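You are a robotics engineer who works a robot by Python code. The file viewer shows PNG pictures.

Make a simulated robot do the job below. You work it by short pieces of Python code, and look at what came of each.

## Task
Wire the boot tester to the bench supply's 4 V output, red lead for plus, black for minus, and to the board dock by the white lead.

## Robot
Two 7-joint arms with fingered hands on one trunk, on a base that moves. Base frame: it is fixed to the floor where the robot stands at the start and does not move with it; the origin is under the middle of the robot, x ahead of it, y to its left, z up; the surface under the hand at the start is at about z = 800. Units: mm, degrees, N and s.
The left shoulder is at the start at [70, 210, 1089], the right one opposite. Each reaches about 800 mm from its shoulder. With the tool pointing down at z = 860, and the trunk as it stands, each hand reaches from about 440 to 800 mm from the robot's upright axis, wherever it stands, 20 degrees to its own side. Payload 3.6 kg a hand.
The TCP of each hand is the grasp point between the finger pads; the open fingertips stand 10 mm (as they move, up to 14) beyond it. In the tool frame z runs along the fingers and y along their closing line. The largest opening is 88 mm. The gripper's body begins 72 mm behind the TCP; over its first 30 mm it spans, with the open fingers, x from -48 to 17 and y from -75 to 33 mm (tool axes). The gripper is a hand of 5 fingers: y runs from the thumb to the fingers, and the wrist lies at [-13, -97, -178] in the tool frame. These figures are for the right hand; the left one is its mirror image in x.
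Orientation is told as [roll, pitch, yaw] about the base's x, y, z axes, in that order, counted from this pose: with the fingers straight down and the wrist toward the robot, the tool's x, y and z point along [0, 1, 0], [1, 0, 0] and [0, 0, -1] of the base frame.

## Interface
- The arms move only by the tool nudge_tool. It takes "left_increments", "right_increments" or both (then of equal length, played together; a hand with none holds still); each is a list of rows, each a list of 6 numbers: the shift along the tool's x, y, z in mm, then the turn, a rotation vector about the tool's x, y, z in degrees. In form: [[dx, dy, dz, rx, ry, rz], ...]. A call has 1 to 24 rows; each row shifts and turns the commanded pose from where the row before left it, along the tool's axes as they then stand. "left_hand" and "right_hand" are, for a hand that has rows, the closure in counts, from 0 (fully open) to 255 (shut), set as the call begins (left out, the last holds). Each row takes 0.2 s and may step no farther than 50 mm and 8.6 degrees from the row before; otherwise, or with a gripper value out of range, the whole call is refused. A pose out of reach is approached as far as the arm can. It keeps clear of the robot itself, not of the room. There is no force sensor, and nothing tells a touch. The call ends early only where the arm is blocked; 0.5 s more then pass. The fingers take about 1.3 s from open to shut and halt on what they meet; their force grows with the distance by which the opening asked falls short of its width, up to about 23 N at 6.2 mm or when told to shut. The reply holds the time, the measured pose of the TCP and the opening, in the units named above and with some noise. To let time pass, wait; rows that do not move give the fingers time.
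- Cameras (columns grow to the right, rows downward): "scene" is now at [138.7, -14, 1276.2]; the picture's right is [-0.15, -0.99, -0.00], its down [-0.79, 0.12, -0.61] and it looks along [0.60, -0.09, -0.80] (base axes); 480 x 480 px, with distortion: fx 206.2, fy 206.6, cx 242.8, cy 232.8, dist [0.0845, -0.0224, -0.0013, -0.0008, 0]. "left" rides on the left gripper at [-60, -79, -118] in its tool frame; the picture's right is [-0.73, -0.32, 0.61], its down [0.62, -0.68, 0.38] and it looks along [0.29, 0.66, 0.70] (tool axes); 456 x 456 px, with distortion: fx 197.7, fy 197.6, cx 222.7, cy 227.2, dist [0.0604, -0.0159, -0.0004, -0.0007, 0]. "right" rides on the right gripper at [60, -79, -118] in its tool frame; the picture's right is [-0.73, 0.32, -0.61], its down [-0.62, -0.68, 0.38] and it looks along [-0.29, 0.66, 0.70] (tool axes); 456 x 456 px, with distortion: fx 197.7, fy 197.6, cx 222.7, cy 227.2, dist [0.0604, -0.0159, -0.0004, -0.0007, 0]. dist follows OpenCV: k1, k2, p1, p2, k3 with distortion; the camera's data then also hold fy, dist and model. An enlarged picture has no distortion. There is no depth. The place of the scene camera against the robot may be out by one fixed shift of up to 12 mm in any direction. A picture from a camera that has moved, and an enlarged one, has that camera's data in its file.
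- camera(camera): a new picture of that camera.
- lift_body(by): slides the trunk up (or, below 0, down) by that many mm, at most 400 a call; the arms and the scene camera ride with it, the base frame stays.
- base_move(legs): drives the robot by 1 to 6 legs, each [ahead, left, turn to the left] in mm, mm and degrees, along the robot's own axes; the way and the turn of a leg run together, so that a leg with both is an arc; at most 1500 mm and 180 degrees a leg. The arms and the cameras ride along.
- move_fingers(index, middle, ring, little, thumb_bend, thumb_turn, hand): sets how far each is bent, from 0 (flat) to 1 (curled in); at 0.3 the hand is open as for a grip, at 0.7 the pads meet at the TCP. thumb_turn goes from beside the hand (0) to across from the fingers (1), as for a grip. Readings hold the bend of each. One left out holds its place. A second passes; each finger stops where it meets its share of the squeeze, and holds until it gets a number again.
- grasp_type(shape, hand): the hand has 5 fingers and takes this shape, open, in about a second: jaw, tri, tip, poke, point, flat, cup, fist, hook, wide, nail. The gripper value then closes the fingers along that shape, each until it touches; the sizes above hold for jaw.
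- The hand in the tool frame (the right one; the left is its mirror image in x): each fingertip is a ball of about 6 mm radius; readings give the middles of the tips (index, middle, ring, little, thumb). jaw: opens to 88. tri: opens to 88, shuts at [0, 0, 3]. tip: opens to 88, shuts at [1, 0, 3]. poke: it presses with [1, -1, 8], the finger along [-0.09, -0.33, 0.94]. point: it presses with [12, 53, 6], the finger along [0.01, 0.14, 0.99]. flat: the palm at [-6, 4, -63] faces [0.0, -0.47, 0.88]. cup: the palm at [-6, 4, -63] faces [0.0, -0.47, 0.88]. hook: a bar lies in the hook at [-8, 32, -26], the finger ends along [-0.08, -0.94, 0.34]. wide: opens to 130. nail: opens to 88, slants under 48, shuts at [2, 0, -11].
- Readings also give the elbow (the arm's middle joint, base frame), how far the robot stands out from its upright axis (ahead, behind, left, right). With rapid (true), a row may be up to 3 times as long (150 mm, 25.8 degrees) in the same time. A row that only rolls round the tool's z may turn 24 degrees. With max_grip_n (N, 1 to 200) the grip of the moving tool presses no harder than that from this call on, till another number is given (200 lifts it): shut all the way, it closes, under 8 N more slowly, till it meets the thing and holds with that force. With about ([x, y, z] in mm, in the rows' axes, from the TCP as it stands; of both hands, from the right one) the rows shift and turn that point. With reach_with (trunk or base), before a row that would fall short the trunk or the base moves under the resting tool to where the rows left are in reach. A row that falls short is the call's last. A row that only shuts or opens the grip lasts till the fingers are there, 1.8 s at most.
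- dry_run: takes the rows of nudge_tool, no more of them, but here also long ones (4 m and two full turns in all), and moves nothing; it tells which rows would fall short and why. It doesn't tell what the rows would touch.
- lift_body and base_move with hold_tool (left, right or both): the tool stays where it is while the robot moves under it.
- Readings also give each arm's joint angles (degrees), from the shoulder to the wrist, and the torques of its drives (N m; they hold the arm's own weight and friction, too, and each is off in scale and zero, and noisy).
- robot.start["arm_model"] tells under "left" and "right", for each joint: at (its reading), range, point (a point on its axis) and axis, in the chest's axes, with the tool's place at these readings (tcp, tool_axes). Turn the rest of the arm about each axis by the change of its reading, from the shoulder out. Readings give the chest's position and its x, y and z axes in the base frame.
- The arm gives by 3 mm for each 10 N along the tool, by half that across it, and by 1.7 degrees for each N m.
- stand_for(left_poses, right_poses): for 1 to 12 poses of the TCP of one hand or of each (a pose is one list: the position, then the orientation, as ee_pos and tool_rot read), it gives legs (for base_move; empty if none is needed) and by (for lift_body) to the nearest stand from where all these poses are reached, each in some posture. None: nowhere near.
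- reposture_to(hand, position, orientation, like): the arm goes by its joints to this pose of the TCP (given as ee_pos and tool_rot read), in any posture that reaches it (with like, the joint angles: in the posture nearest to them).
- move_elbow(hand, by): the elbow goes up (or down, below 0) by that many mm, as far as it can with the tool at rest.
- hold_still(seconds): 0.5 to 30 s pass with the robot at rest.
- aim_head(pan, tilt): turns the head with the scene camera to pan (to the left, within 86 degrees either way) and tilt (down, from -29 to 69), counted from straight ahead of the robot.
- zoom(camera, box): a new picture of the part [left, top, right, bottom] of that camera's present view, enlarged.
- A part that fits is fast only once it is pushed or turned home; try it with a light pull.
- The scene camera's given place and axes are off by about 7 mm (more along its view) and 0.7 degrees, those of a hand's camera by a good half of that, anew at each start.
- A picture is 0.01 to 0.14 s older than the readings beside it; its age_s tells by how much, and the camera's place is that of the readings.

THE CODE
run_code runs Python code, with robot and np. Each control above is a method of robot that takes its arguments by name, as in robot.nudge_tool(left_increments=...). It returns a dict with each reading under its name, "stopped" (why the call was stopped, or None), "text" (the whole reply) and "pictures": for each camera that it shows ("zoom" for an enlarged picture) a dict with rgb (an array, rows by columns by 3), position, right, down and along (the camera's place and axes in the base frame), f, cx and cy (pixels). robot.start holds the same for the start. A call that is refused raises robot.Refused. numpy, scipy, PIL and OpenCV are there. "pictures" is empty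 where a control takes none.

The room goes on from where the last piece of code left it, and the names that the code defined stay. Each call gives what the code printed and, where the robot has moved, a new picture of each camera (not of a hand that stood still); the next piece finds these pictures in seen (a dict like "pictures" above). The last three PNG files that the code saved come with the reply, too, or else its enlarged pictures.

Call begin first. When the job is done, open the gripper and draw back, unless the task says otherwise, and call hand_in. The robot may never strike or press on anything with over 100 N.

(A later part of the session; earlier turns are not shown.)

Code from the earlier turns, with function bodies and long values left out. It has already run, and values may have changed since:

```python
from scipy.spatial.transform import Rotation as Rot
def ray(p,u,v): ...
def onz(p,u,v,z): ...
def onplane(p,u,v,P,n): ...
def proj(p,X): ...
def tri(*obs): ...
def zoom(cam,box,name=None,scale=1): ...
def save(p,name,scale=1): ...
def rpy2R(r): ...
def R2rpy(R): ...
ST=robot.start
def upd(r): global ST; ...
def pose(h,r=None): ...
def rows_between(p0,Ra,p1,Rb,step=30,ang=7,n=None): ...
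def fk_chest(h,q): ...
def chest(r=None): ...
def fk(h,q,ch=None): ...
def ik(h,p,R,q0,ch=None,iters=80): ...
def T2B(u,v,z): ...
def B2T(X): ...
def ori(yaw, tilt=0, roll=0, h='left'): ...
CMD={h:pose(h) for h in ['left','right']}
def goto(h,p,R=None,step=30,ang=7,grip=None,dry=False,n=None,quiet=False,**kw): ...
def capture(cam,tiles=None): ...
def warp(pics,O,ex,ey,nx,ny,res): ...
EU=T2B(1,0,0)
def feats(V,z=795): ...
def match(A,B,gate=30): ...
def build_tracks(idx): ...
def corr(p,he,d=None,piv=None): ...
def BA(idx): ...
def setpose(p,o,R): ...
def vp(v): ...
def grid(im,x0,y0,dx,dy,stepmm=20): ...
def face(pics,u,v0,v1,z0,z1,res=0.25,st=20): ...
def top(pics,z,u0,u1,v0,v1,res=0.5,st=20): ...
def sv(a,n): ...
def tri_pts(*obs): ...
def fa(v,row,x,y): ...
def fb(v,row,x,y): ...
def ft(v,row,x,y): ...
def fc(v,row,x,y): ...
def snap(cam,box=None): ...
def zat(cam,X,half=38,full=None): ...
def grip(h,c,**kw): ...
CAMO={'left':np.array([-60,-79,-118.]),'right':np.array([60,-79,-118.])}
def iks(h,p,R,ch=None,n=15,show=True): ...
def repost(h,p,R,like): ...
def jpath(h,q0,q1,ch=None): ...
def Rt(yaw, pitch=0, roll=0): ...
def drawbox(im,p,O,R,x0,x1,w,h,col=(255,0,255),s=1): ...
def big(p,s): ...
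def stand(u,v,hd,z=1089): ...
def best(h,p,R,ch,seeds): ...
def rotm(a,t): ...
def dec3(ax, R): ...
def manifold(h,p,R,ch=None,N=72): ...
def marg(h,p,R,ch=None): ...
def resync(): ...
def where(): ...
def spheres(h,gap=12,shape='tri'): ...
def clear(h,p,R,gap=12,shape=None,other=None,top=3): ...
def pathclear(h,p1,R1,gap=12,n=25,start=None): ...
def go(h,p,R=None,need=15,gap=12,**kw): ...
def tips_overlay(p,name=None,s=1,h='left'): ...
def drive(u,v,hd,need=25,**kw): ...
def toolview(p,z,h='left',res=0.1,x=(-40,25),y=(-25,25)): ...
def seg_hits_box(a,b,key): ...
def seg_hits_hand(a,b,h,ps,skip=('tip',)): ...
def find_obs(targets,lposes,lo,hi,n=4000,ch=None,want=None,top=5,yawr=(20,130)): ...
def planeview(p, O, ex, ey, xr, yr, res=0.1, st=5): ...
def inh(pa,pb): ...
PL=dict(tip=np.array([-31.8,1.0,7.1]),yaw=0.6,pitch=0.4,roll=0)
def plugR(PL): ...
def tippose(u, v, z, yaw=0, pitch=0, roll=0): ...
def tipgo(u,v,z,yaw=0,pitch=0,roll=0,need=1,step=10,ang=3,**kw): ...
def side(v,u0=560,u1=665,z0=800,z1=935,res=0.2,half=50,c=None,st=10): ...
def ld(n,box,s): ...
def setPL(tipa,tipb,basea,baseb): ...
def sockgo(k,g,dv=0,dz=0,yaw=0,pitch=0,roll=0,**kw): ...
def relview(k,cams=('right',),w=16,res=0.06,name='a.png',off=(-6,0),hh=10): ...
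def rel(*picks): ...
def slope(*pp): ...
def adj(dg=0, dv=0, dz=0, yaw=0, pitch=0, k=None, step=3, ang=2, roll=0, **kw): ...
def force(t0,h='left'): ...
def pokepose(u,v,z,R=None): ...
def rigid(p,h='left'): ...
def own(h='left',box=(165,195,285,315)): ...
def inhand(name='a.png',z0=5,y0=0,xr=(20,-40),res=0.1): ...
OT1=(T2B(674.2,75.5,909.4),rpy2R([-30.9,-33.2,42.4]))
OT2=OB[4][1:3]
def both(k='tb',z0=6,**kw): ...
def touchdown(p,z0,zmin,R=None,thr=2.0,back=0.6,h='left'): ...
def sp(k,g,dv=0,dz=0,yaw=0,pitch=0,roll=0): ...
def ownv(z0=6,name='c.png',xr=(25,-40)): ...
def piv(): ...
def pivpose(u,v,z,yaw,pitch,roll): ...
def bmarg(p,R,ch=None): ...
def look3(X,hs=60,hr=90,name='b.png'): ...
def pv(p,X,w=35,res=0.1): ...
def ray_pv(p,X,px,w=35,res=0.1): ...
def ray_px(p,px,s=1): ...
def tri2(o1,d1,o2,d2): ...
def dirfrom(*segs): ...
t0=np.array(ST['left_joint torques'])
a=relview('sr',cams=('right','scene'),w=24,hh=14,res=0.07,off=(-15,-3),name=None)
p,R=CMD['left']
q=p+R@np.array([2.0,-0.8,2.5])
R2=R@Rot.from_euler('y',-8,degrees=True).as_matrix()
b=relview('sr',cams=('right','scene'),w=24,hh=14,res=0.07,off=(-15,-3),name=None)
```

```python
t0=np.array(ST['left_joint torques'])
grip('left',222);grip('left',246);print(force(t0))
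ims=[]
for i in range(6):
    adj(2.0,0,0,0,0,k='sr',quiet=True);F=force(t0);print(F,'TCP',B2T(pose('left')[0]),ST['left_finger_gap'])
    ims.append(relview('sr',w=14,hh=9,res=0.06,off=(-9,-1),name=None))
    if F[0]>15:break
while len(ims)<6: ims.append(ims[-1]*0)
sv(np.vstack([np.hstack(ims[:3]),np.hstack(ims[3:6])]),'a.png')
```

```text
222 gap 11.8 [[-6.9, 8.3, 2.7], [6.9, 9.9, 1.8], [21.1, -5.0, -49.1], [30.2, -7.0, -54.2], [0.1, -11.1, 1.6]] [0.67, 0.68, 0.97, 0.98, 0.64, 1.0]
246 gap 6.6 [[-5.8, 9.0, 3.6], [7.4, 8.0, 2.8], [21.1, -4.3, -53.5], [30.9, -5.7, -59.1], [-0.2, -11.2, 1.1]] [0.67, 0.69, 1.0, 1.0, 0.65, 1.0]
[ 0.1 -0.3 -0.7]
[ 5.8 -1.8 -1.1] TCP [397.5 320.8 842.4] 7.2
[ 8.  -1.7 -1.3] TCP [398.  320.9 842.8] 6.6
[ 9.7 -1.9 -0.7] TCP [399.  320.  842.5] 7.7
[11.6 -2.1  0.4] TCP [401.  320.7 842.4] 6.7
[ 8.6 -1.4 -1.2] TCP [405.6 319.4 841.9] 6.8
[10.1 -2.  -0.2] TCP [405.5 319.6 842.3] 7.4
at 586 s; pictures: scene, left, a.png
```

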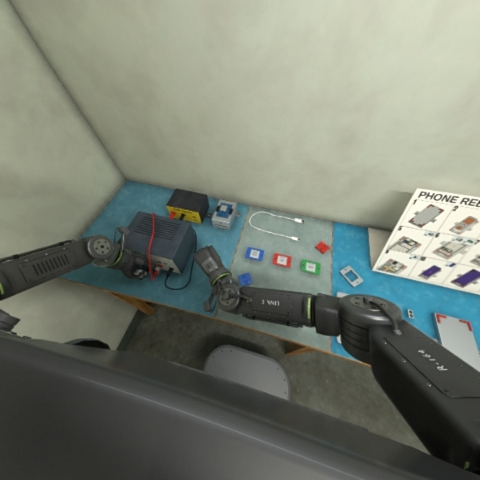

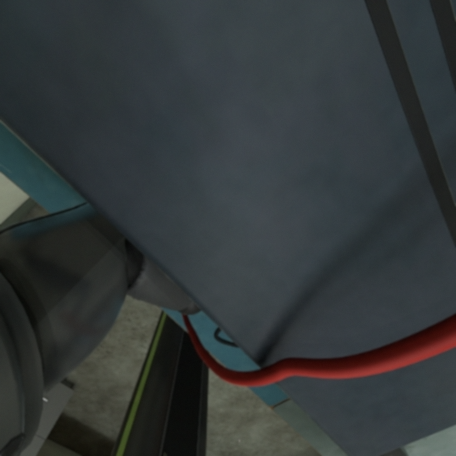

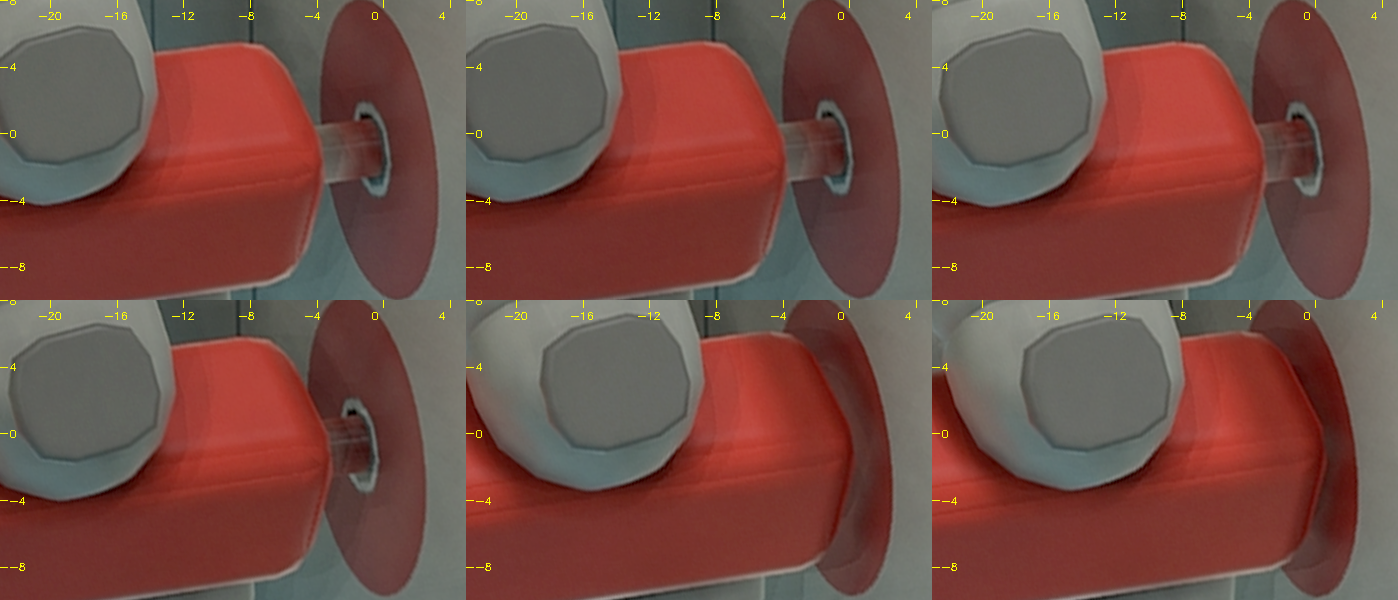

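```python
ims=[]
for i in range(2):
    adj(1.4,0,0,0,0,k='sr',quiet=True);F=force(t0);print(F,'TCP',B2T(pose('left')[0]),ST['left_finger_gap'])
    ims.append(relview('sr',w=14,hh=9,res=0.06,off=(-9,-1),name=None))
    if F[0]>13:break
for i in range(7):
    adj(-1.8,0,0,0,0,k='sr',quiet=True);F=force(t0);print(F,'TCP',B2T(pose('left')[0]))
    if F[0]<3:break
grip('left',190)
ims.append(relview('sr',w=14,hh=9,res=0.06,off=(-9,-1),name=None));sv(np.hstack(ims),'a.png')
look3(T2B(400,335,880),45,75,'b.png')
```

```text
[13.4 -2.1 -0.2] TCP [405.3 319.7 842.4] 6.9
[10.5 -1.3  1.1] TCP [405.5 319.8 842.4]
[ 7.6 -2.1  0.5] TCP [405.3 319.8 842.3]
[ 4.7 -1.   1.9] TCP [404.9 319.9 842.5]
[ 1.3 -1.3 -0. ] TCP [404.1 320.9 843.6]
190 gap 24.0 [[-7.2, 17.4, 1.9], [7.2, 17.2, 3.2], [21.0, -6.3, -47.4], [31.3, -6.5, -53.1], [0.4, -18.4, 1.9]] [0.6, 0.6, 0.96, 0.97, 0.59, 1.0]
at 590 s; pictures: scene, left, a.png, b.png
```

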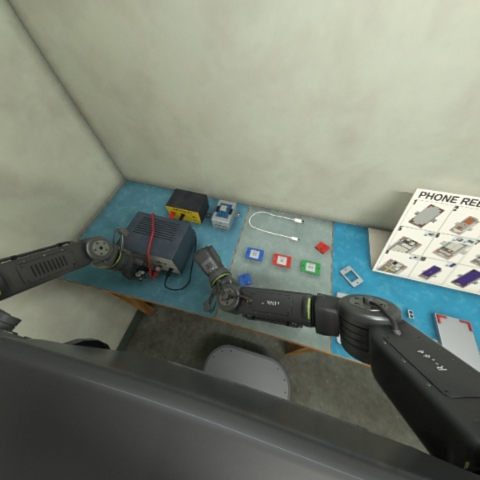

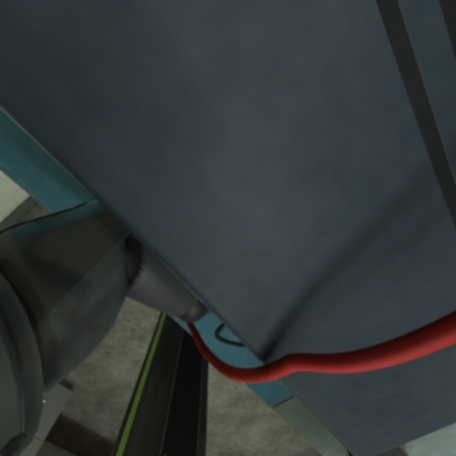

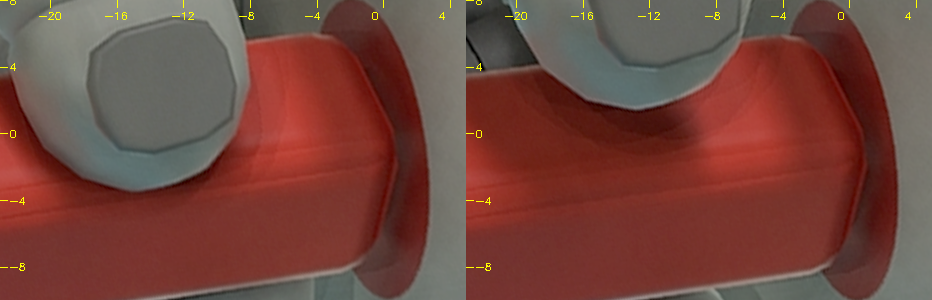

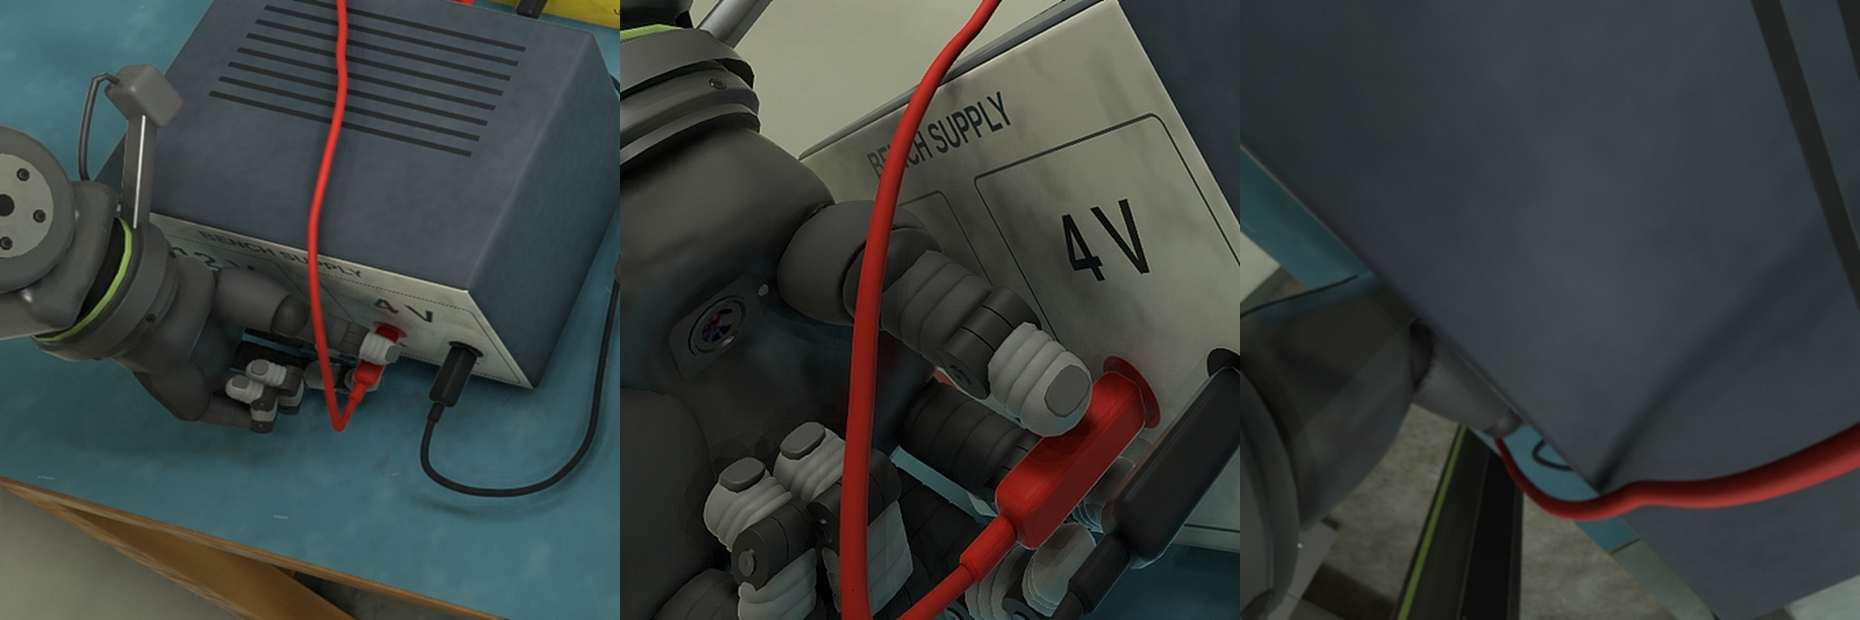

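```python
p,R=CMD['left'];t0=np.array(ST['left_joint torques'])
q=p-R[:,2]*25-EU*3;go('left',q,R,need=0,gap=22,step=5,quiet=True);print(force(t0))
q=q-R[:,2]*45-EU*15;go('left',q,R,need=3,gap=22,step=8,quiet=True);print(force(t0))
a=relview('sr',w=22,hh=14,res=0.07,off=(-12,-3),name=None);b=relview('sb',w=22,hh=14,res=0.07,off=(-12,-3),name=None);sv(np.hstack([a,b]),'a.png')
go('left',T2B(380,400,1000),R,need=10,gap=22,step=20)
look3(T2B(450,330,880),65,100,'b.png')
```

```text
[-0.2  0.7  0. ]
[-1.4  2.5  2.9]
left at [ 382.3  398.6 1001.1] err [ 2.3 -1.4  1.1] ang [ 0.3 -0.1 -0.1] fk-cmd [-0.1 -1.   1.7] gap 24.0 q [-12.0, 106.8, -42.8, 97.4, 147.7, -37.4, 56.5] elb [ 173.2  451.5 1406.2]
at 595 s; pictures: scene, left, a.png, b.png
```

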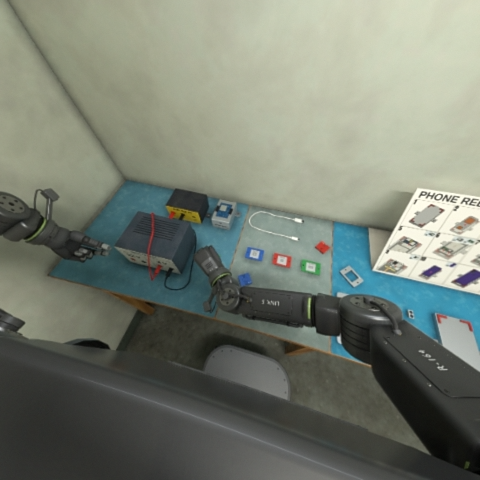

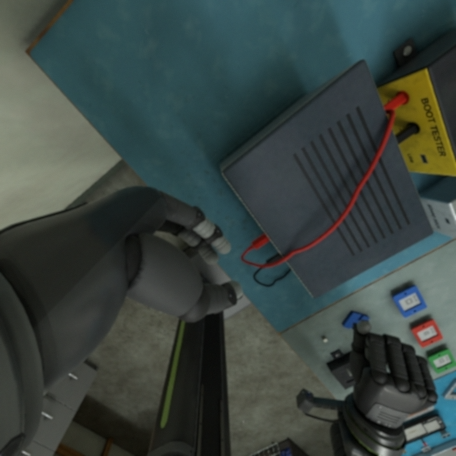

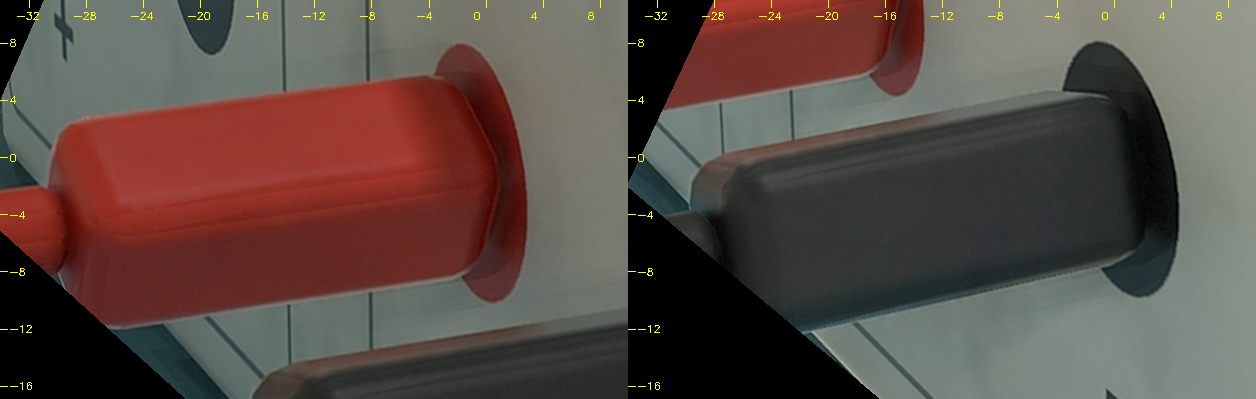

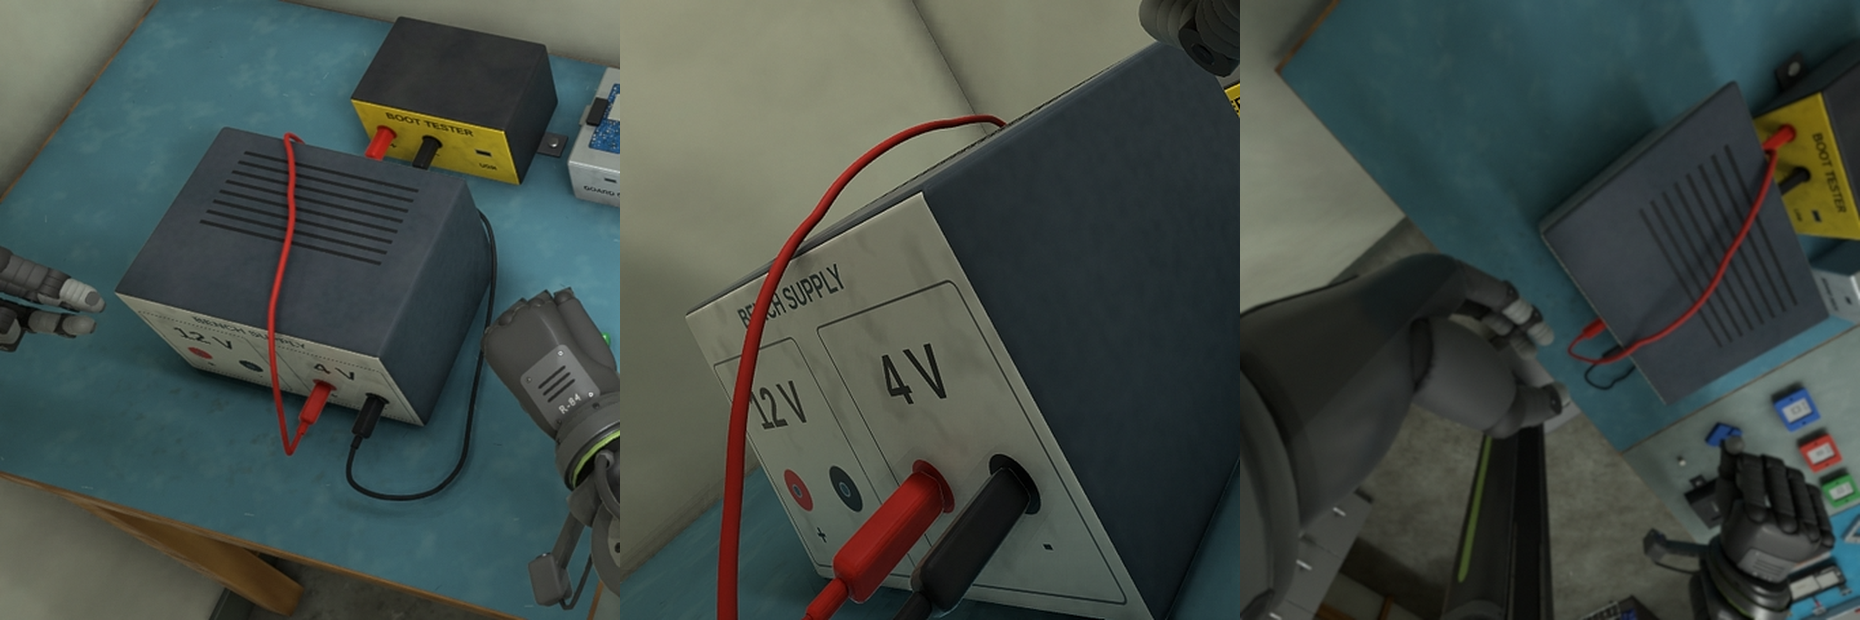

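```python
PL.update(tip=np.array([-22.,0,8.]),yaw=0,pitch=0,roll=0)
poses={'pickC':(T2B(671,-128,811),ori(0)),'pickA':(T2B(715,-130,811),ori(0)),'hookA':(T2B(760,-130,815),ori(0,0,25)),'hi':(T2B(620,60,1000),ori(50)),'dk':sp('dk',4),'dkin':sp('dk',-7),'tu':sp('tu',3,pitch=6),'tuin':sp('tu',-9)}
for k,(p,R) in poses.items():print(k,B2T(p),clear('left',p,R,14))
for s in [(65,-60,0,1342),(65,-60,0,1250),(65,-60,0,1180),(65,-120,0,1250),(65,-120,0,1200),(65,-180,0,1250),(65,-180,0,1200),(65,-120,-15,1250),(65,-60,-15,1250),(65,-60,-15,1200)]:
    print(s,{k:marg('left',p,R,stand(*s)) for k,(p,R) in poses.items()},'obs',[marg('right',*o,stand(*s)) for o in (OT1,OT2)])
print(B2T(OT1[0]),R2rpy(OT1[1]),B2T(OT2[0]),R2rpy(OT2[1]),B2T(OT2[0]+OT2[1]@CAMO['right']),ST['stands out'])
z=zat('scene',T2B(640,0,800),75);save(z,'b.png',2)
```

```text
pickC [ 671. -128.  811.] [(3.0, 'table', 'tip'), (79.8, 'wall', 'f'), (184.0, 'poster', 'cam')]
pickA [ 715. -130.  811.] [(3.0, 'table', 'tip'), (35.8, 'wall', 'f'), (182.0, 'poster', 'cam')]
hookA [ 760. -130.  815.] [(2.7, 'table', 'tip'), (6.7, 'wall', 'f'), (182.0, 'poster', 'cam')]
hi [ 620.   60. 1000.] [(136.3, 'wall', 'f'), (148.3, 'dock', 'tip'), (183.0, 'supply', 'lit')]
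dk [621.  171.6 849.6] [(11.2, 'dock', 'f'), (41.6, 'table', 'tip'), (48.1, 'tester', 'f')]
dkin [632.  171.6 849.6] [(0.5, 'dock', 'f'), (41.6, 'table', 'tip'), (45.6, 'tester', 'f')]
tu [623.4 284.6 851.9] [(4.5, 'tester', 'f'), (14.6, 'supply', 'lit'), (43.0, 'table', 'tip')]
tuin [634.4 284.6 849.6] [(-3.6, 'tester', 'f'), (19.3, 'supply', 'palm'), (41.6, 'table', 'tip')]
(65, -60, 0, 1342) {'pickC': -99, 'pickA': -99, 'hookA': -99, 'hi': 10, 'dk': 9, 'dkin': 10, 'tu': 13, 'tuin': 16} obs [20, 25]
(65, -60, 0, 1250) {'pickC': 16, 'pickA': -99, 'hookA': -99, 'hi': 9, 'dk': 6, 'dkin': 6, 'tu': 7, 'tuin': 9} obs [31, 30]
(65, -60, 0, 1180) {'pickC': 21, 'pickA': 13, 'hookA': 12, 'hi': 9, 'dk': 3, 'dkin': 4, 'tu': 4, 'tuin': 5} obs [34, 31]
(65, -120, 0, 1250) {'pickC': 28, 'pickA': 18, 'hookA': 12, 'hi': 8, 'dk': 6, 'dkin': 7, 'tu': 12, 'tuin': 11} obs [19, 18]
(65, -120, 0, 1200) {'pickC': 29, 'pickA': 25, 'hookA': 23, 'hi': 9, 'dk': 4, 'dkin': 4, 'tu': 10, 'tuin': 9} obs [22, 19]
(65, -180, 0, 1250) {'pickC': 33, 'pickA': 30, 'hookA': 28, 'hi': 9, 'dk': 9, 'dkin': 8, 'tu': 19, 'tuin': 18} obs [4, 1]
(65, -180, 0, 1200) {'pickC': 30, 'pickA': 34, 'hookA': 34, 'hi': 8, 'dk': 6, 'dkin': 6, 'tu': 16, 'tuin': 15} obs [9, 3]
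(65, -120, -15, 1250) {'pickC': 27, 'pickA': 32, 'hookA': 36, 'hi': 6, 'dk': 8, 'dkin': 8, 'tu': 20, 'tuin': 19} obs [-99, -99]
(65, -60, -15, 1250) {'pickC': 27, 'pickA': 33, 'hookA': 31, 'hi': 4, 'dk': 4, 'dkin': 5, 'tu': 14, 'tuin': 14} obs [7, 1]
(65, -60, -15, 1200) {'pickC': 25, 'pickA': 29, 'hookA': 29, 'hi': 2, 'dk': 1, 'dkin': 2, 'tu': 13, 'tuin': 13} obs [12, 3]
[674.2  75.5 909.4] [-30.9 -33.2  42.4] [ 697.1   95.5 1036.5] [-37.6 -16.4  69.4] [ 583.5   -3.6 1068.7] [422.0, 267.0, 621.0, 267.0]
at 595 s; pictures: b.png
```

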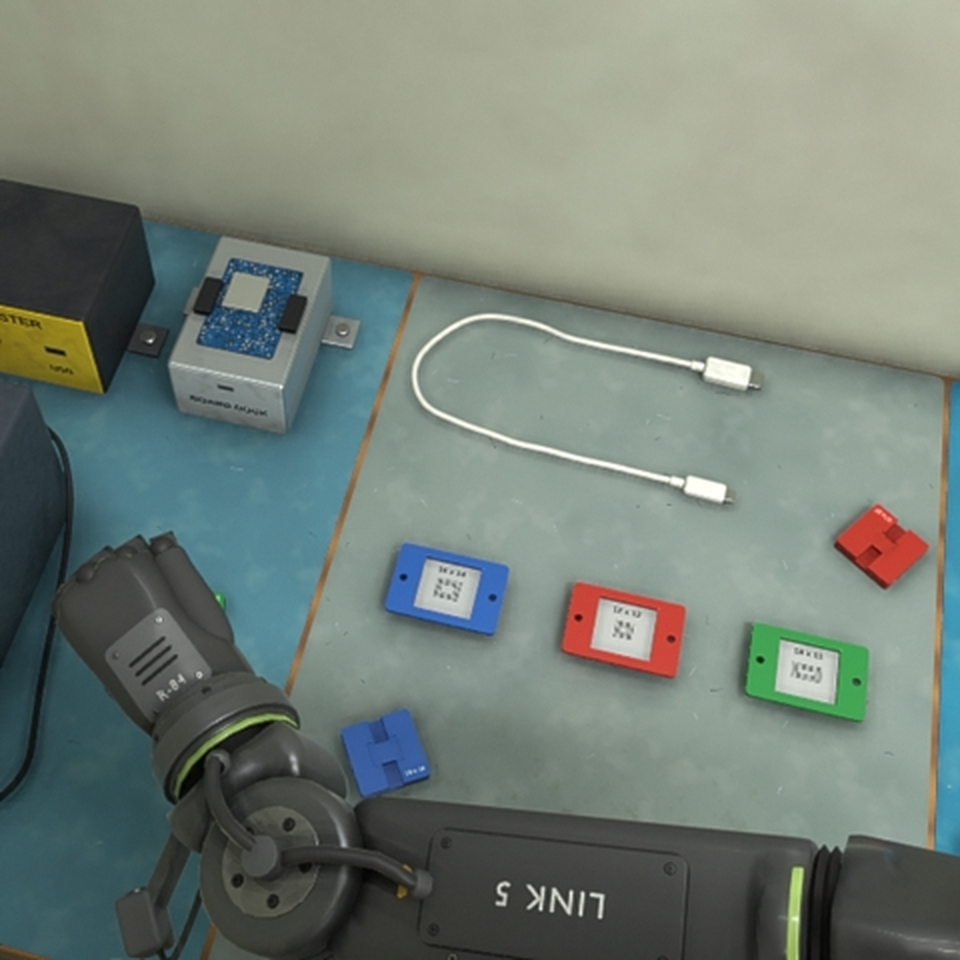

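```python
p,R=CMD['right']
go('right',p+[0,0,130],R,need=20,gap=30,step=35,quiet=True)
Rpk=rpy2R([-25.7,-30,20])
print(marg('right',T2B(470,-330,1110),Rpk),goto('right',T2B(470,-330,1110),Rpk,dry=True)[:200])
go('right',T2B(470,-330,1110),Rpk,need=20,gap=30,step=40)
go('left',T2B(450,380,1130),ori(70,0,30),need=20,gap=24,step=30)
print(goto('left',T2B(600,60,1100),ori(20),dry=True)[:300])
```

```text
3 every row is in reach
right fingertips at the last pose, as now bent (base frame): [[260.0, -480.0, 1143.0], [259.0, -493.0, 1148.0], [256.0, -505.0, 1153.0], [256.0, -513.0, 1161.0], [292.0, -473.0, 
right at [ 470.2 -334.3 1110.4] err [ 0.2 -4.3  0.4] ang [ 0.1 -0.   0.1] fk-cmd [-1.7 -3.7  3.3] gap 0.1 q [56.1, 98.0, -94.6, 140.5, -42.1, -25.5, 90.6] elb [ 115.6 -576.9 1354.5]
Traceback (most recent call last):
  File "code193", line 6, in <module>
    go('left',T2B(450,380,1130),ori(70,0,30),need=20,gap=24,step=30)
    ~~^^^^^^^^^^^^^^^^^^^^^^^^^^^^^^^^^^^^^^^^^^^^^^^^^^^^^^^^^^^^^^
  File "code30", line 35, in go
    if not t.startswith('every row'): raise Exception(t[:330])
                                      ^^^^^^^^^^^^^^^^^^^^^^^^
Exception: left hand would fall short: row 14 (row 14: joint 2, 6 at its end (1 is at the shoulder); short by 7.0 mm and 5.0 degrees; another posture of the arm reaches the last pose; with reach_with the robot looks for a place from which the rows are in reach)
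left fingertips at the last pose, as now bent (base frame): [[582.0, 167.0, 113
at 599 s; pictures: scene, right
```

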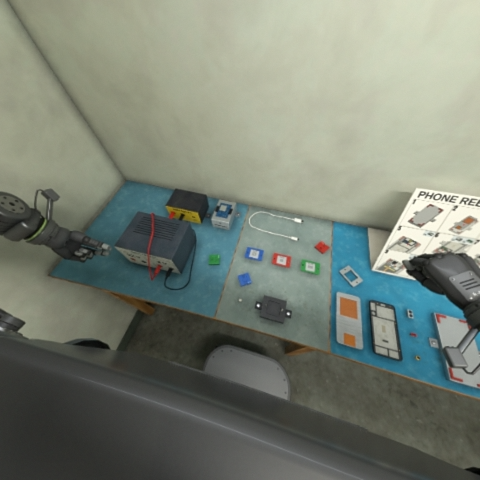

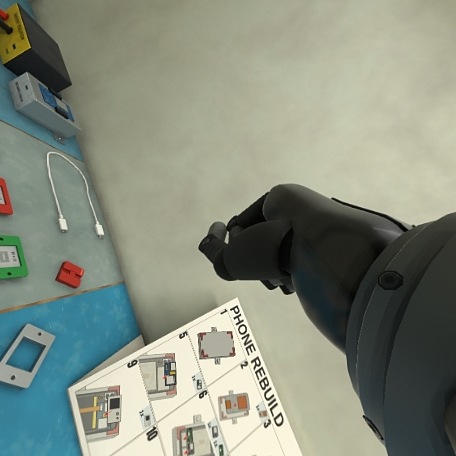

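```python
W=[(T2B(450,380,1060),ori(70,0,-45)),(T2B(560,250,1060),ori(40,0,-20)),(T2B(600,60,1040),ori(5,0,0))]
prev=CMD['left'];rows=[]
for p,R in W:
    rows+=rows_between(prev[0],prev[1],p,R,n=7);prev=(p,R);m=manifold('left',p,R);print(int(m[1][0]),np.round(m[0][0]).tolist(),m[2][0])
t=robot.dry_run(left_increments=rows)['text'];print(t[:300])
if t.startswith('every'):
    for p,R in W:go('left',p,R,need=30,gap=24,step=30,ang=6)
```

```text
29 [-34.0, 118.0, -8.0, 96.0, 126.0, -49.0, 66.0] [ 237.   423.5 1445.8]
15 [105.0, 59.0, -125.0, 104.0, -106.0, 66.0, -90.0] [ 312.5  400.4 1375. ]
21 [99.0, 32.0, -125.0, 108.0, 44.0, -59.0, 102.0] [ 405.6  294.3 1370.4]
every row is in reach
left fingertips at the last pose, as now bent (base frame): [[584.0, -205.0, 1036.0], [589.0, -192.0, 1036.0], [572.0, -171.0, 1086.0], [575.0, -163.0, 1091.0], [554.0, -187.0, 1037.0]]
left at [ 451.4  378.2 1061. ] err [ 1.4 -1.8  1. ] ang [ 0.3 -0.1 -0.2] fk-cmd [ 0.4 -2.7  2.9] gap 24.0 q [-31.2, 114.9, -6.5, 97.5, 120.8, -52.1, 69.5] elb [ 228.5  433.5 1435.1]
left at [ 559.5  248.4 1059.7] err [-0.5 -1.6 -0.3] ang [ 0.3  0.  -0.1] fk-cmd [-2.4 -1.4  2. ] gap 24.0 q [-52.8, 141.0, 17.5, 105.1, 89.1, -40.7, 95.9] elb [ 347.9  336.1 1470.5]
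Traceback (most recent call last):
  File "code194", line 7, in <module>
    for p,R in W:go('left',p,R,need=30,gap=24,step=30,ang=6)
                 ~~^^^^^^^^^^^^^^^^^^^^^^^^^^^^^^^^^^^^^^^^^
  File "code30", line 35, in go
    if not t.startswith('every row'): raise Exception(t[:330])
                                      ^^^^^^^^^^^^^^^^^^^^^^^^
Exception: left hand would fall short: row 5, 6, 7 (row 5: joint 1, 2 at its end (1 is at the shoulder); short by 13.0 mm and 2.0 degrees; another posture of the arm reaches the last pose; with reach_with the robot looks for a place from which the rows are in reach)
left fingertips at the last pose, as now bent (base frame): [[584.0, -205.
at 604 s; pictures: scene, left
```

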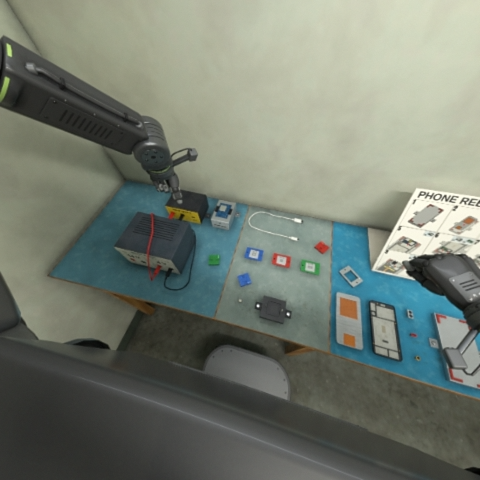

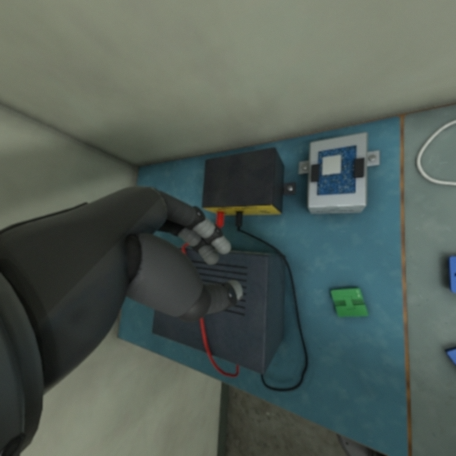

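```python
q0=np.array(ST['left_joint angles'])
def simrep(h,q0,q1,n=12):
    for s in np.linspace(0,1,n):
        q=q0+(np.array(q1)-q0)*s;p,R,pts=fk(h,q)[:3]
        print(round(s,2),B2T(p),clear(h,p,R,24)[0],B2T(pts[3]) if hasattr(pts,'__len__') else '')
p,R=T2B(520,200,1100),ori(30,0,-15)
Q,M,E=manifold('left',p,R);k=np.where((Q[:,2]<-60)&(Q[:,0]>15)&(Q[:,5]<0)&(Q[:,4]>0))[0][0];print(Q[k],M[k],E[k])
simrep('left',q0,Q[k]);TGT=(p,R,Q[k])
```

```text
[ 119.5   56.6 -135.5  121.3   69.5  -66.    98. ] 11.455836011178775 [ 307.3  395.5 1418.9]
0.0 [ 557.6  248.6 1062. ] (122.1, 'supply', 'tip') [ 346.   336.6 1470.7]
0.09 [ 542.2  350.7 1108. ] (169.8, 'supply', 'tip') [ 286.2  372.7 1496.6]
0.18 [ 504.4  419.5 1127.8] (189.6, 'supply', 'tip') [ 225.9  403.4 1497.2]
0.27 [ 465.1  450.5 1118.8] (177.9, 'lwall', 'palm') [ 175.4  428.  1475.2]
0.36 [ 440.3  444.9 1090.9] (150.2, 'supply', 'tip') [ 142.8  445.6 1437.4]
0.45 [ 435.6  409.2 1059.3] (116.0, 'supply', 'tip') [ 132.6  456.1 1393.2]
0.55 [ 446.7  354.1 1036.8] (92.0, 'supply', 'tip') [ 144.6  459.5 1353. ]
0.64 [ 464.6  292.2 1029.1] (83.6, 'supply', 'tip') [ 174.7  456.5 1325.9]
0.73 [ 481.4  236.7 1034.8] (89.4, 'supply', 'tip') [ 215.1  447.7 1318.2]
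0.82 [ 494.7  198.5 1049.4] (110.9, 'supply', 'tip') [ 256.8  434.  1332.6]
0.91 [ 506.6  185.2 1070.2] (136.7, 'supply', 'tip') [ 290.2  416.3 1367.7]
1.0 [ 520.  200. 1100.] (164.6, 'supply', 'tip') [ 307.4  395.5 1418.9]
at 604 s; pictures: none, as the robot has not moved
```

```python
repost('left',*TGT)
go('left',T2B(620,0,1080),ori(5,0,0),need=30,gap=24,step=30,ang=6)
drive(65,-120,0);resync()
r=upd(robot.lift_body(by=float(1240-ST['chest position'][2])));resync();print(where(),ST['chest position'],B2T(pose('left')[0]),B2T(pose('right')[0]))
```

```text
left reposture [ 520.3  200.3 1100.4] err [0.3 0.3 0.4] [116.5, 59.2, -130.8, 122.0, 68.8, -69.1, 96.9] elb [ 302.8  403.3 1405.4] None
left at [ 620.1    0.7 1080.4] err [0.1 0.7 0.4] ang [ 0.2 -0.2  0.2] fk-cmd [-0.  -0.7  1.2] gap 24.0 q [103.0, 22.4, -122.6, 102.1, 54.3, -61.4, 101.2] elb [ 425.   242.1 1398.8]
base at [  61.5 -118.5   -0.2] L [ 620.1  -57.4 1079.6] R [ 470.4 -392.5 1110.7]
(np.float64(61.57485329399093), np.float64(-118.47019642856806), -0.1999999999999993) [10.3, -135.7, 1238.8] [618.4 -59.2 974.7] [ 469.1 -394.6 1004.6]
at 614 s; pictures: scene, right, left
```

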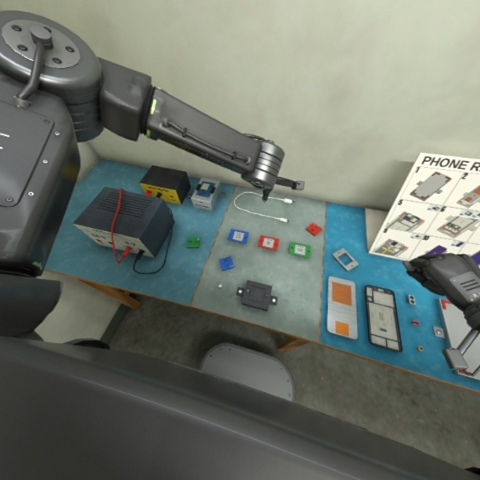

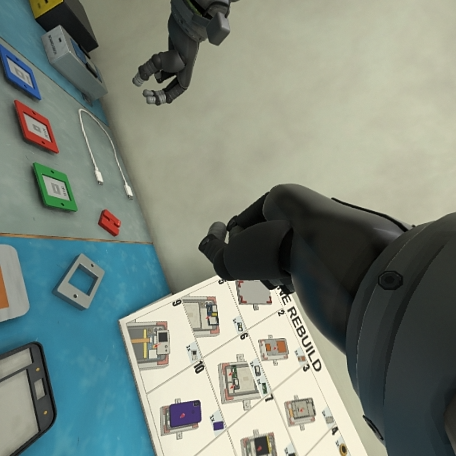

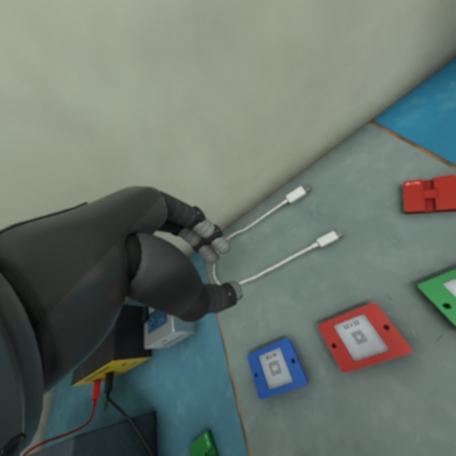

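```python
go('left',T2B(671,-125,850),ori(0),need=20,gap=26,step=20,grip=175)
z=zat('left',T2B(671,-131,803),45)
sv(top([z],802.3,645,700,-165,-95,0.085,5),'a.png');save(z,'b.png',1.3)
```

```text
left at [ 672.4 -125.9  849.1] err [ 1.4 -0.9 -0.9] ang [0.2 0.  0.2] fk-cmd [-1.9  2.   1.6] gap 28.2 q [80.5, 7.1, -117.6, 68.5, 47.3, -51.0, 89.6] elb [ 436.8  101.8 1172.9]
at 616 s; pictures: scene, left, a.png, b.png
```

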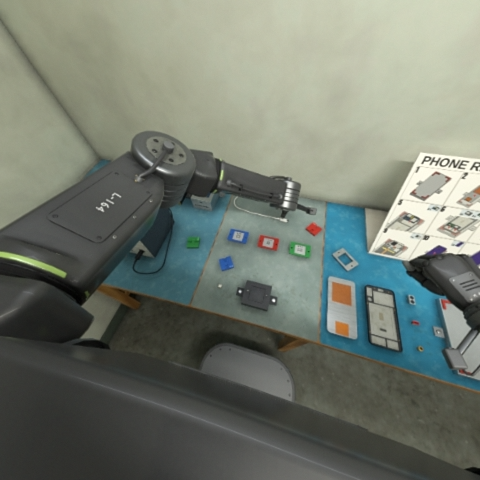

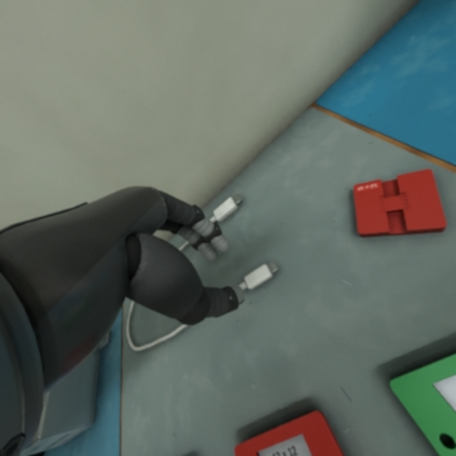

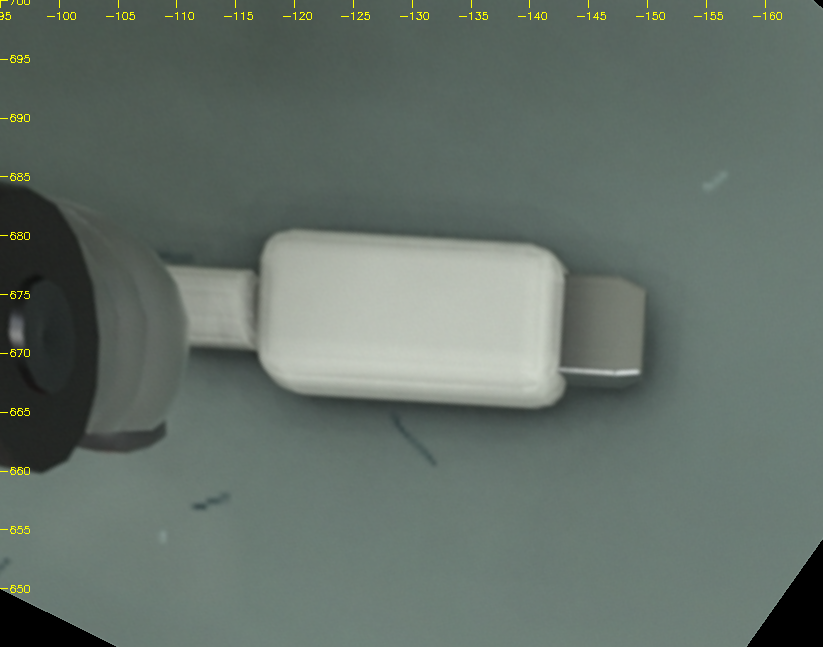

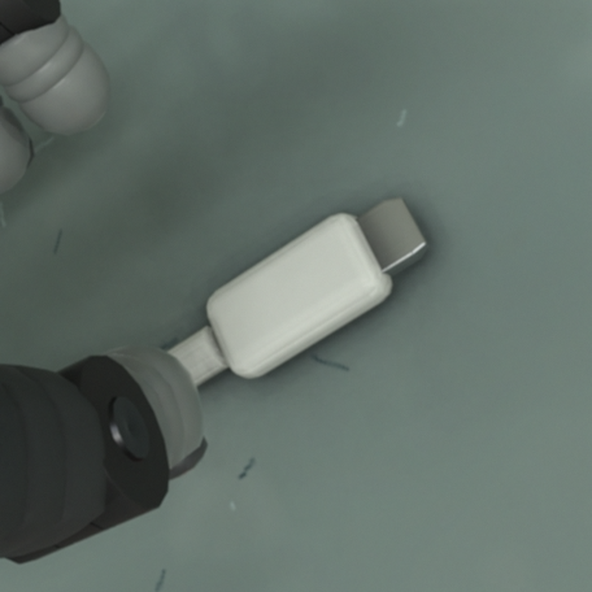

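```python
go('left',T2B(671.8,-127.5,822),ori(-3),need=5,gap=26,step=8)
p=touchdown(T2B(671.8,-127.5,0),815,807,ori(-3))
tp,R=pose('left');o=rigid(zat('left',tp+R@np.array([-8,0,8]),45))
sv(planeview(o,tp+R[:,2]*8,R[:,0],R[:,1],(25,-35),(22,-22),0.08,5),'c.png');print(ST['left_fingertips'])
```

```text
left at [ 673.6 -127.3  821.6] err [ 1.8  0.2 -0.4] ang [0.1 0.3 0.2] fk-cmd [-1.8  1.7  1.5] gap 28.2 q [76.7, 5.6, -117.9, 63.3, 45.8, -46.5, 86.8] elb [ 432.5   93.4 1155.5]
814 [-0.7  0.5  0.2] 812.3
813 [-0.2  0.1 -0.1] 812.4
812 [-0.5  0.2  0.5] 810.6
811 [-0.4  0.1  0.5] 810.3
810 [-0.8 -0.2 -0.9] 810.0
809 [ 0.4 -1.1 -4.2] 809.8
left at [ 672.2 -128.4  810.4] err [ 0.4 -0.9 -0.4] ang [0.1 0.2 0.2] fk-cmd [-1.4  0.8  2.3] gap 28.3 q [75.1, 4.7, -117.9, 60.9, 45.0, -45.4, 86.6] elb [ 426.7   88.7 1146.2]
[[-6.7, 18.4, 4.1], [7.1, 20.1, 3.5], [21.0, -6.3, -47.4], [30.5, -6.0, -51.6], [0.3, -20.9, 2.0]]
at 622 s; pictures: scene, left, c.png
```

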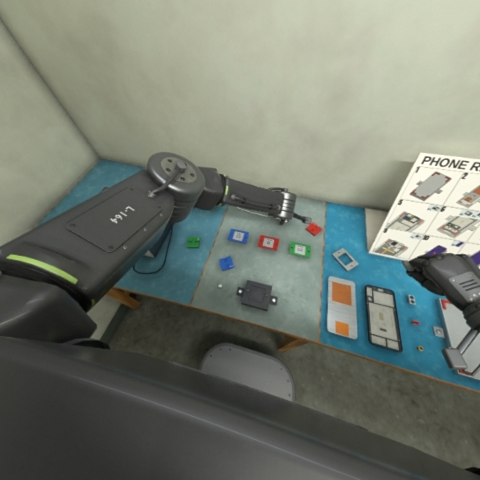

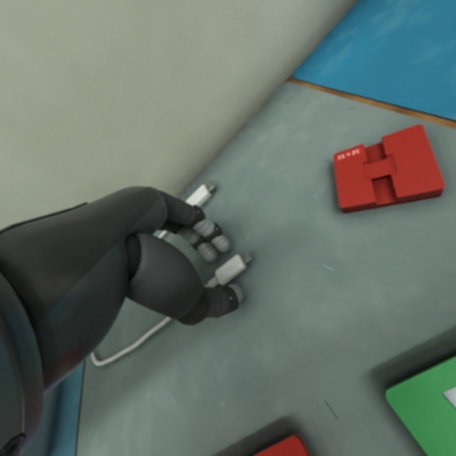

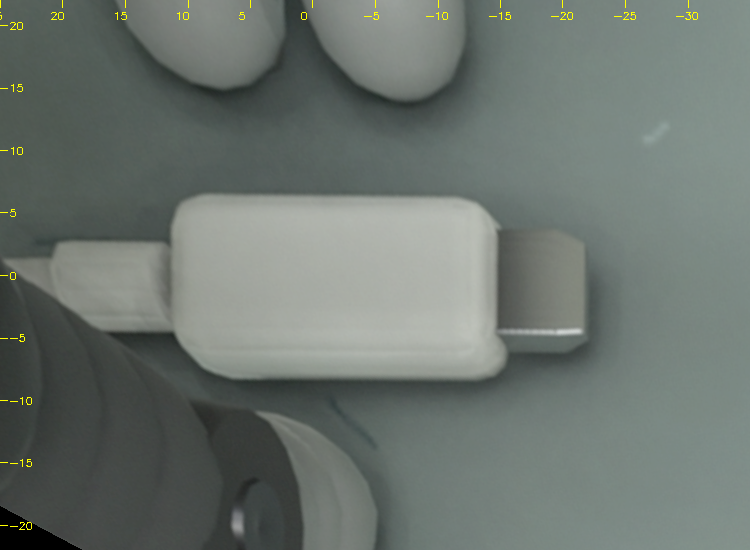

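```python
p,R=CMD['left'];q=p+R@np.array([-1.8,-0.5,0])+[0,0,1.2];goto('left',q,quiet=True)
grip('left',208)
p=touchdown(q,q[2]+0.5,806,R,back=0.3)
a=ownv(8,name=None,xr=(25,-35))
grip('left',222);b=ownv(8,name=None,xr=(25,-35))
grip('left',243);c=ownv(8,name=None,xr=(25,-35))
sv(np.vstack([a,b,c]),'c.png')
```

```text
208 gap 17.0 [[-6.9, 14.3, 2.7], [6.7, 14.0, 2.7], [21.0, -6.3, -47.4], [30.9, -6.8, -52.1], [0.2, -15.9, 2.1]] [0.63, 0.63, 0.95, 0.96, 0.62, 1.0]
811.5481513166059 [-0.8  0.2  0.3] 810.1
810.5481513166059 [ 0.8 -0.8 -1.9] 810.6
809.5481513166059 [-0.2 -1.1 -5. ] 810.5
left at [ 673.6 -128.9  810.7] err [ 2.4  0.4 -0.7] ang [0.  0.3 0.3] fk-cmd [0.6 0.7 0.1] gap 16.2 q [75.4, 4.3, -119.0, 60.7, 45.5, -44.9, 87.3] elb [ 426.7   87.5 1147.7]
222 gap 12.9 [[-8.7, 9.0, 2.3], [6.6, 10.2, 2.0], [20.7, -4.5, -48.8], [30.6, -6.1, -54.1], [-0.1, -7.6, 1.1]] [0.68, 0.67, 0.97, 0.98, 0.65, 1.0]
243 gap 9.3 [[-7.3, 8.1, 2.3], [7.1, 8.6, 2.3], [21.3, -3.5, -53.0], [29.7, -5.6, -57.5], [-0.3, -6.7, 0.1]] [0.69, 0.68, 1.0, 1.0, 0.67, 1.0]
at 628 s; pictures: scene, left, c.png
```

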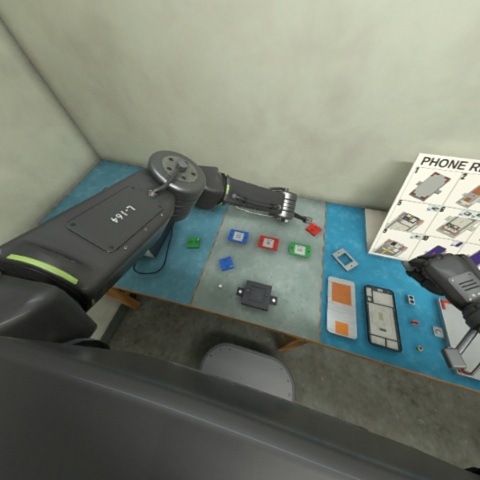

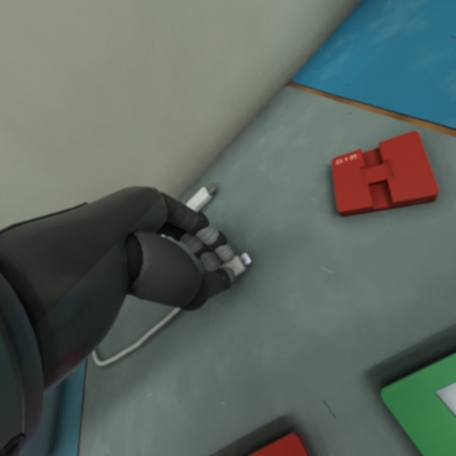

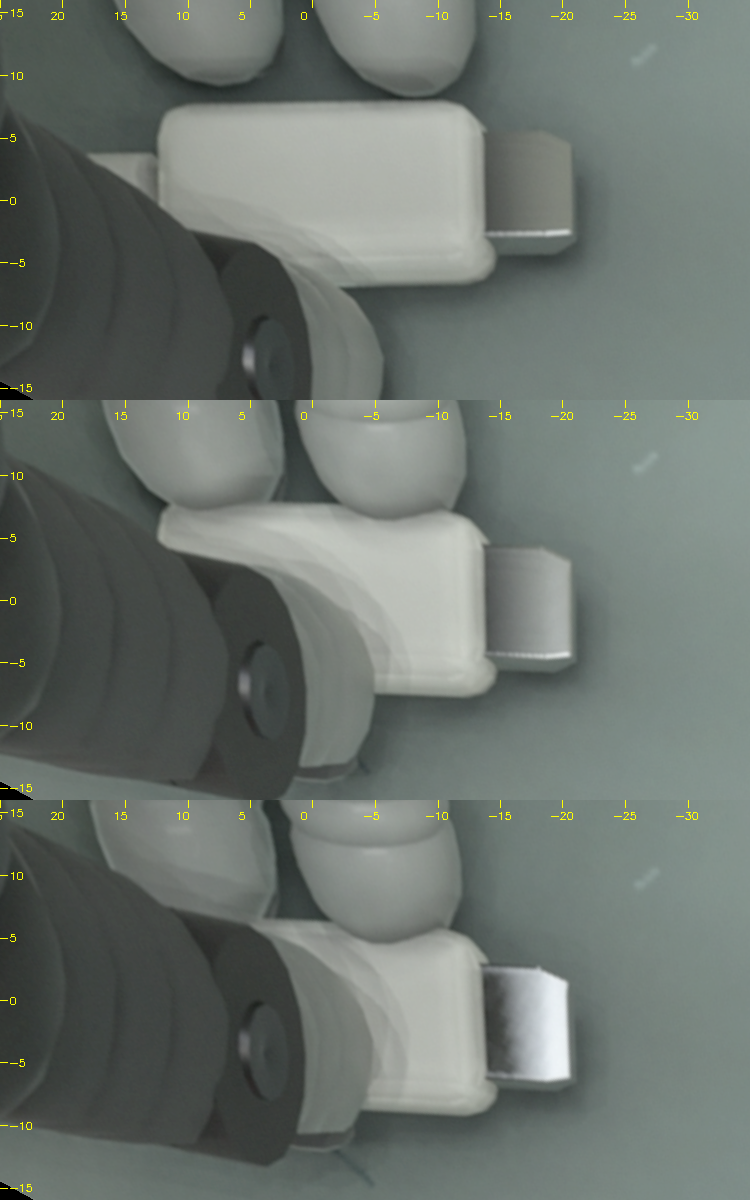

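```python
grip('left',175)
p,R=CMD['left'];goto('left',p+[0,0,30],step=8,quiet=True)
r=upd(robot.grasp_type(shape='nail',hand='left'));print(ST['left_finger_gap'],ST['left_fingertips'],ST['left_bend'])
grip('left',190)
tp,R=pose('left');o=rigid(zat('left',tp+R@np.array([-2,0,-5]),70));save(o,'b.png',1.4)
z=zat('left',T2B(672,-131,803),45)
sv(top([z],802.3,645,700,-165,-95,0.085,5),'a.png')
z=zat('right',tp,40);save(z,'c.png',1.4)
```

```text
175 gap 28.3 [[-7.0, 18.8, 3.5], [7.6, 19.0, 4.1], [20.5, -5.7, -47.5], [30.5, -7.5, -53.0], [-0.1, -20.8, 1.5]] [0.58, 0.58, 0.95, 0.97, 0.57, 1.0]
84.3 [[-1.0, 47.4, 2.9], [6.9, -3.5, -36.3], [20.5, -5.7, -47.5], [31.2, -6.1, -52.0], [0.2, -50.2, 2.4]] [0.32, 0.91, 0.95, 0.97, 0.33, 0.98]
190 gap 22.2 [[-2.2, 16.7, -9.5], [7.0, -2.9, -39.7], [20.5, -5.7, -47.5], [31.2, -6.1, -52.0], [-0.7, -18.2, -11.7]] [0.71, 0.93, 0.95, 0.97, 0.5, 1.0]
at 634 s; pictures: scene, left, b.png, a.png, c.png
```

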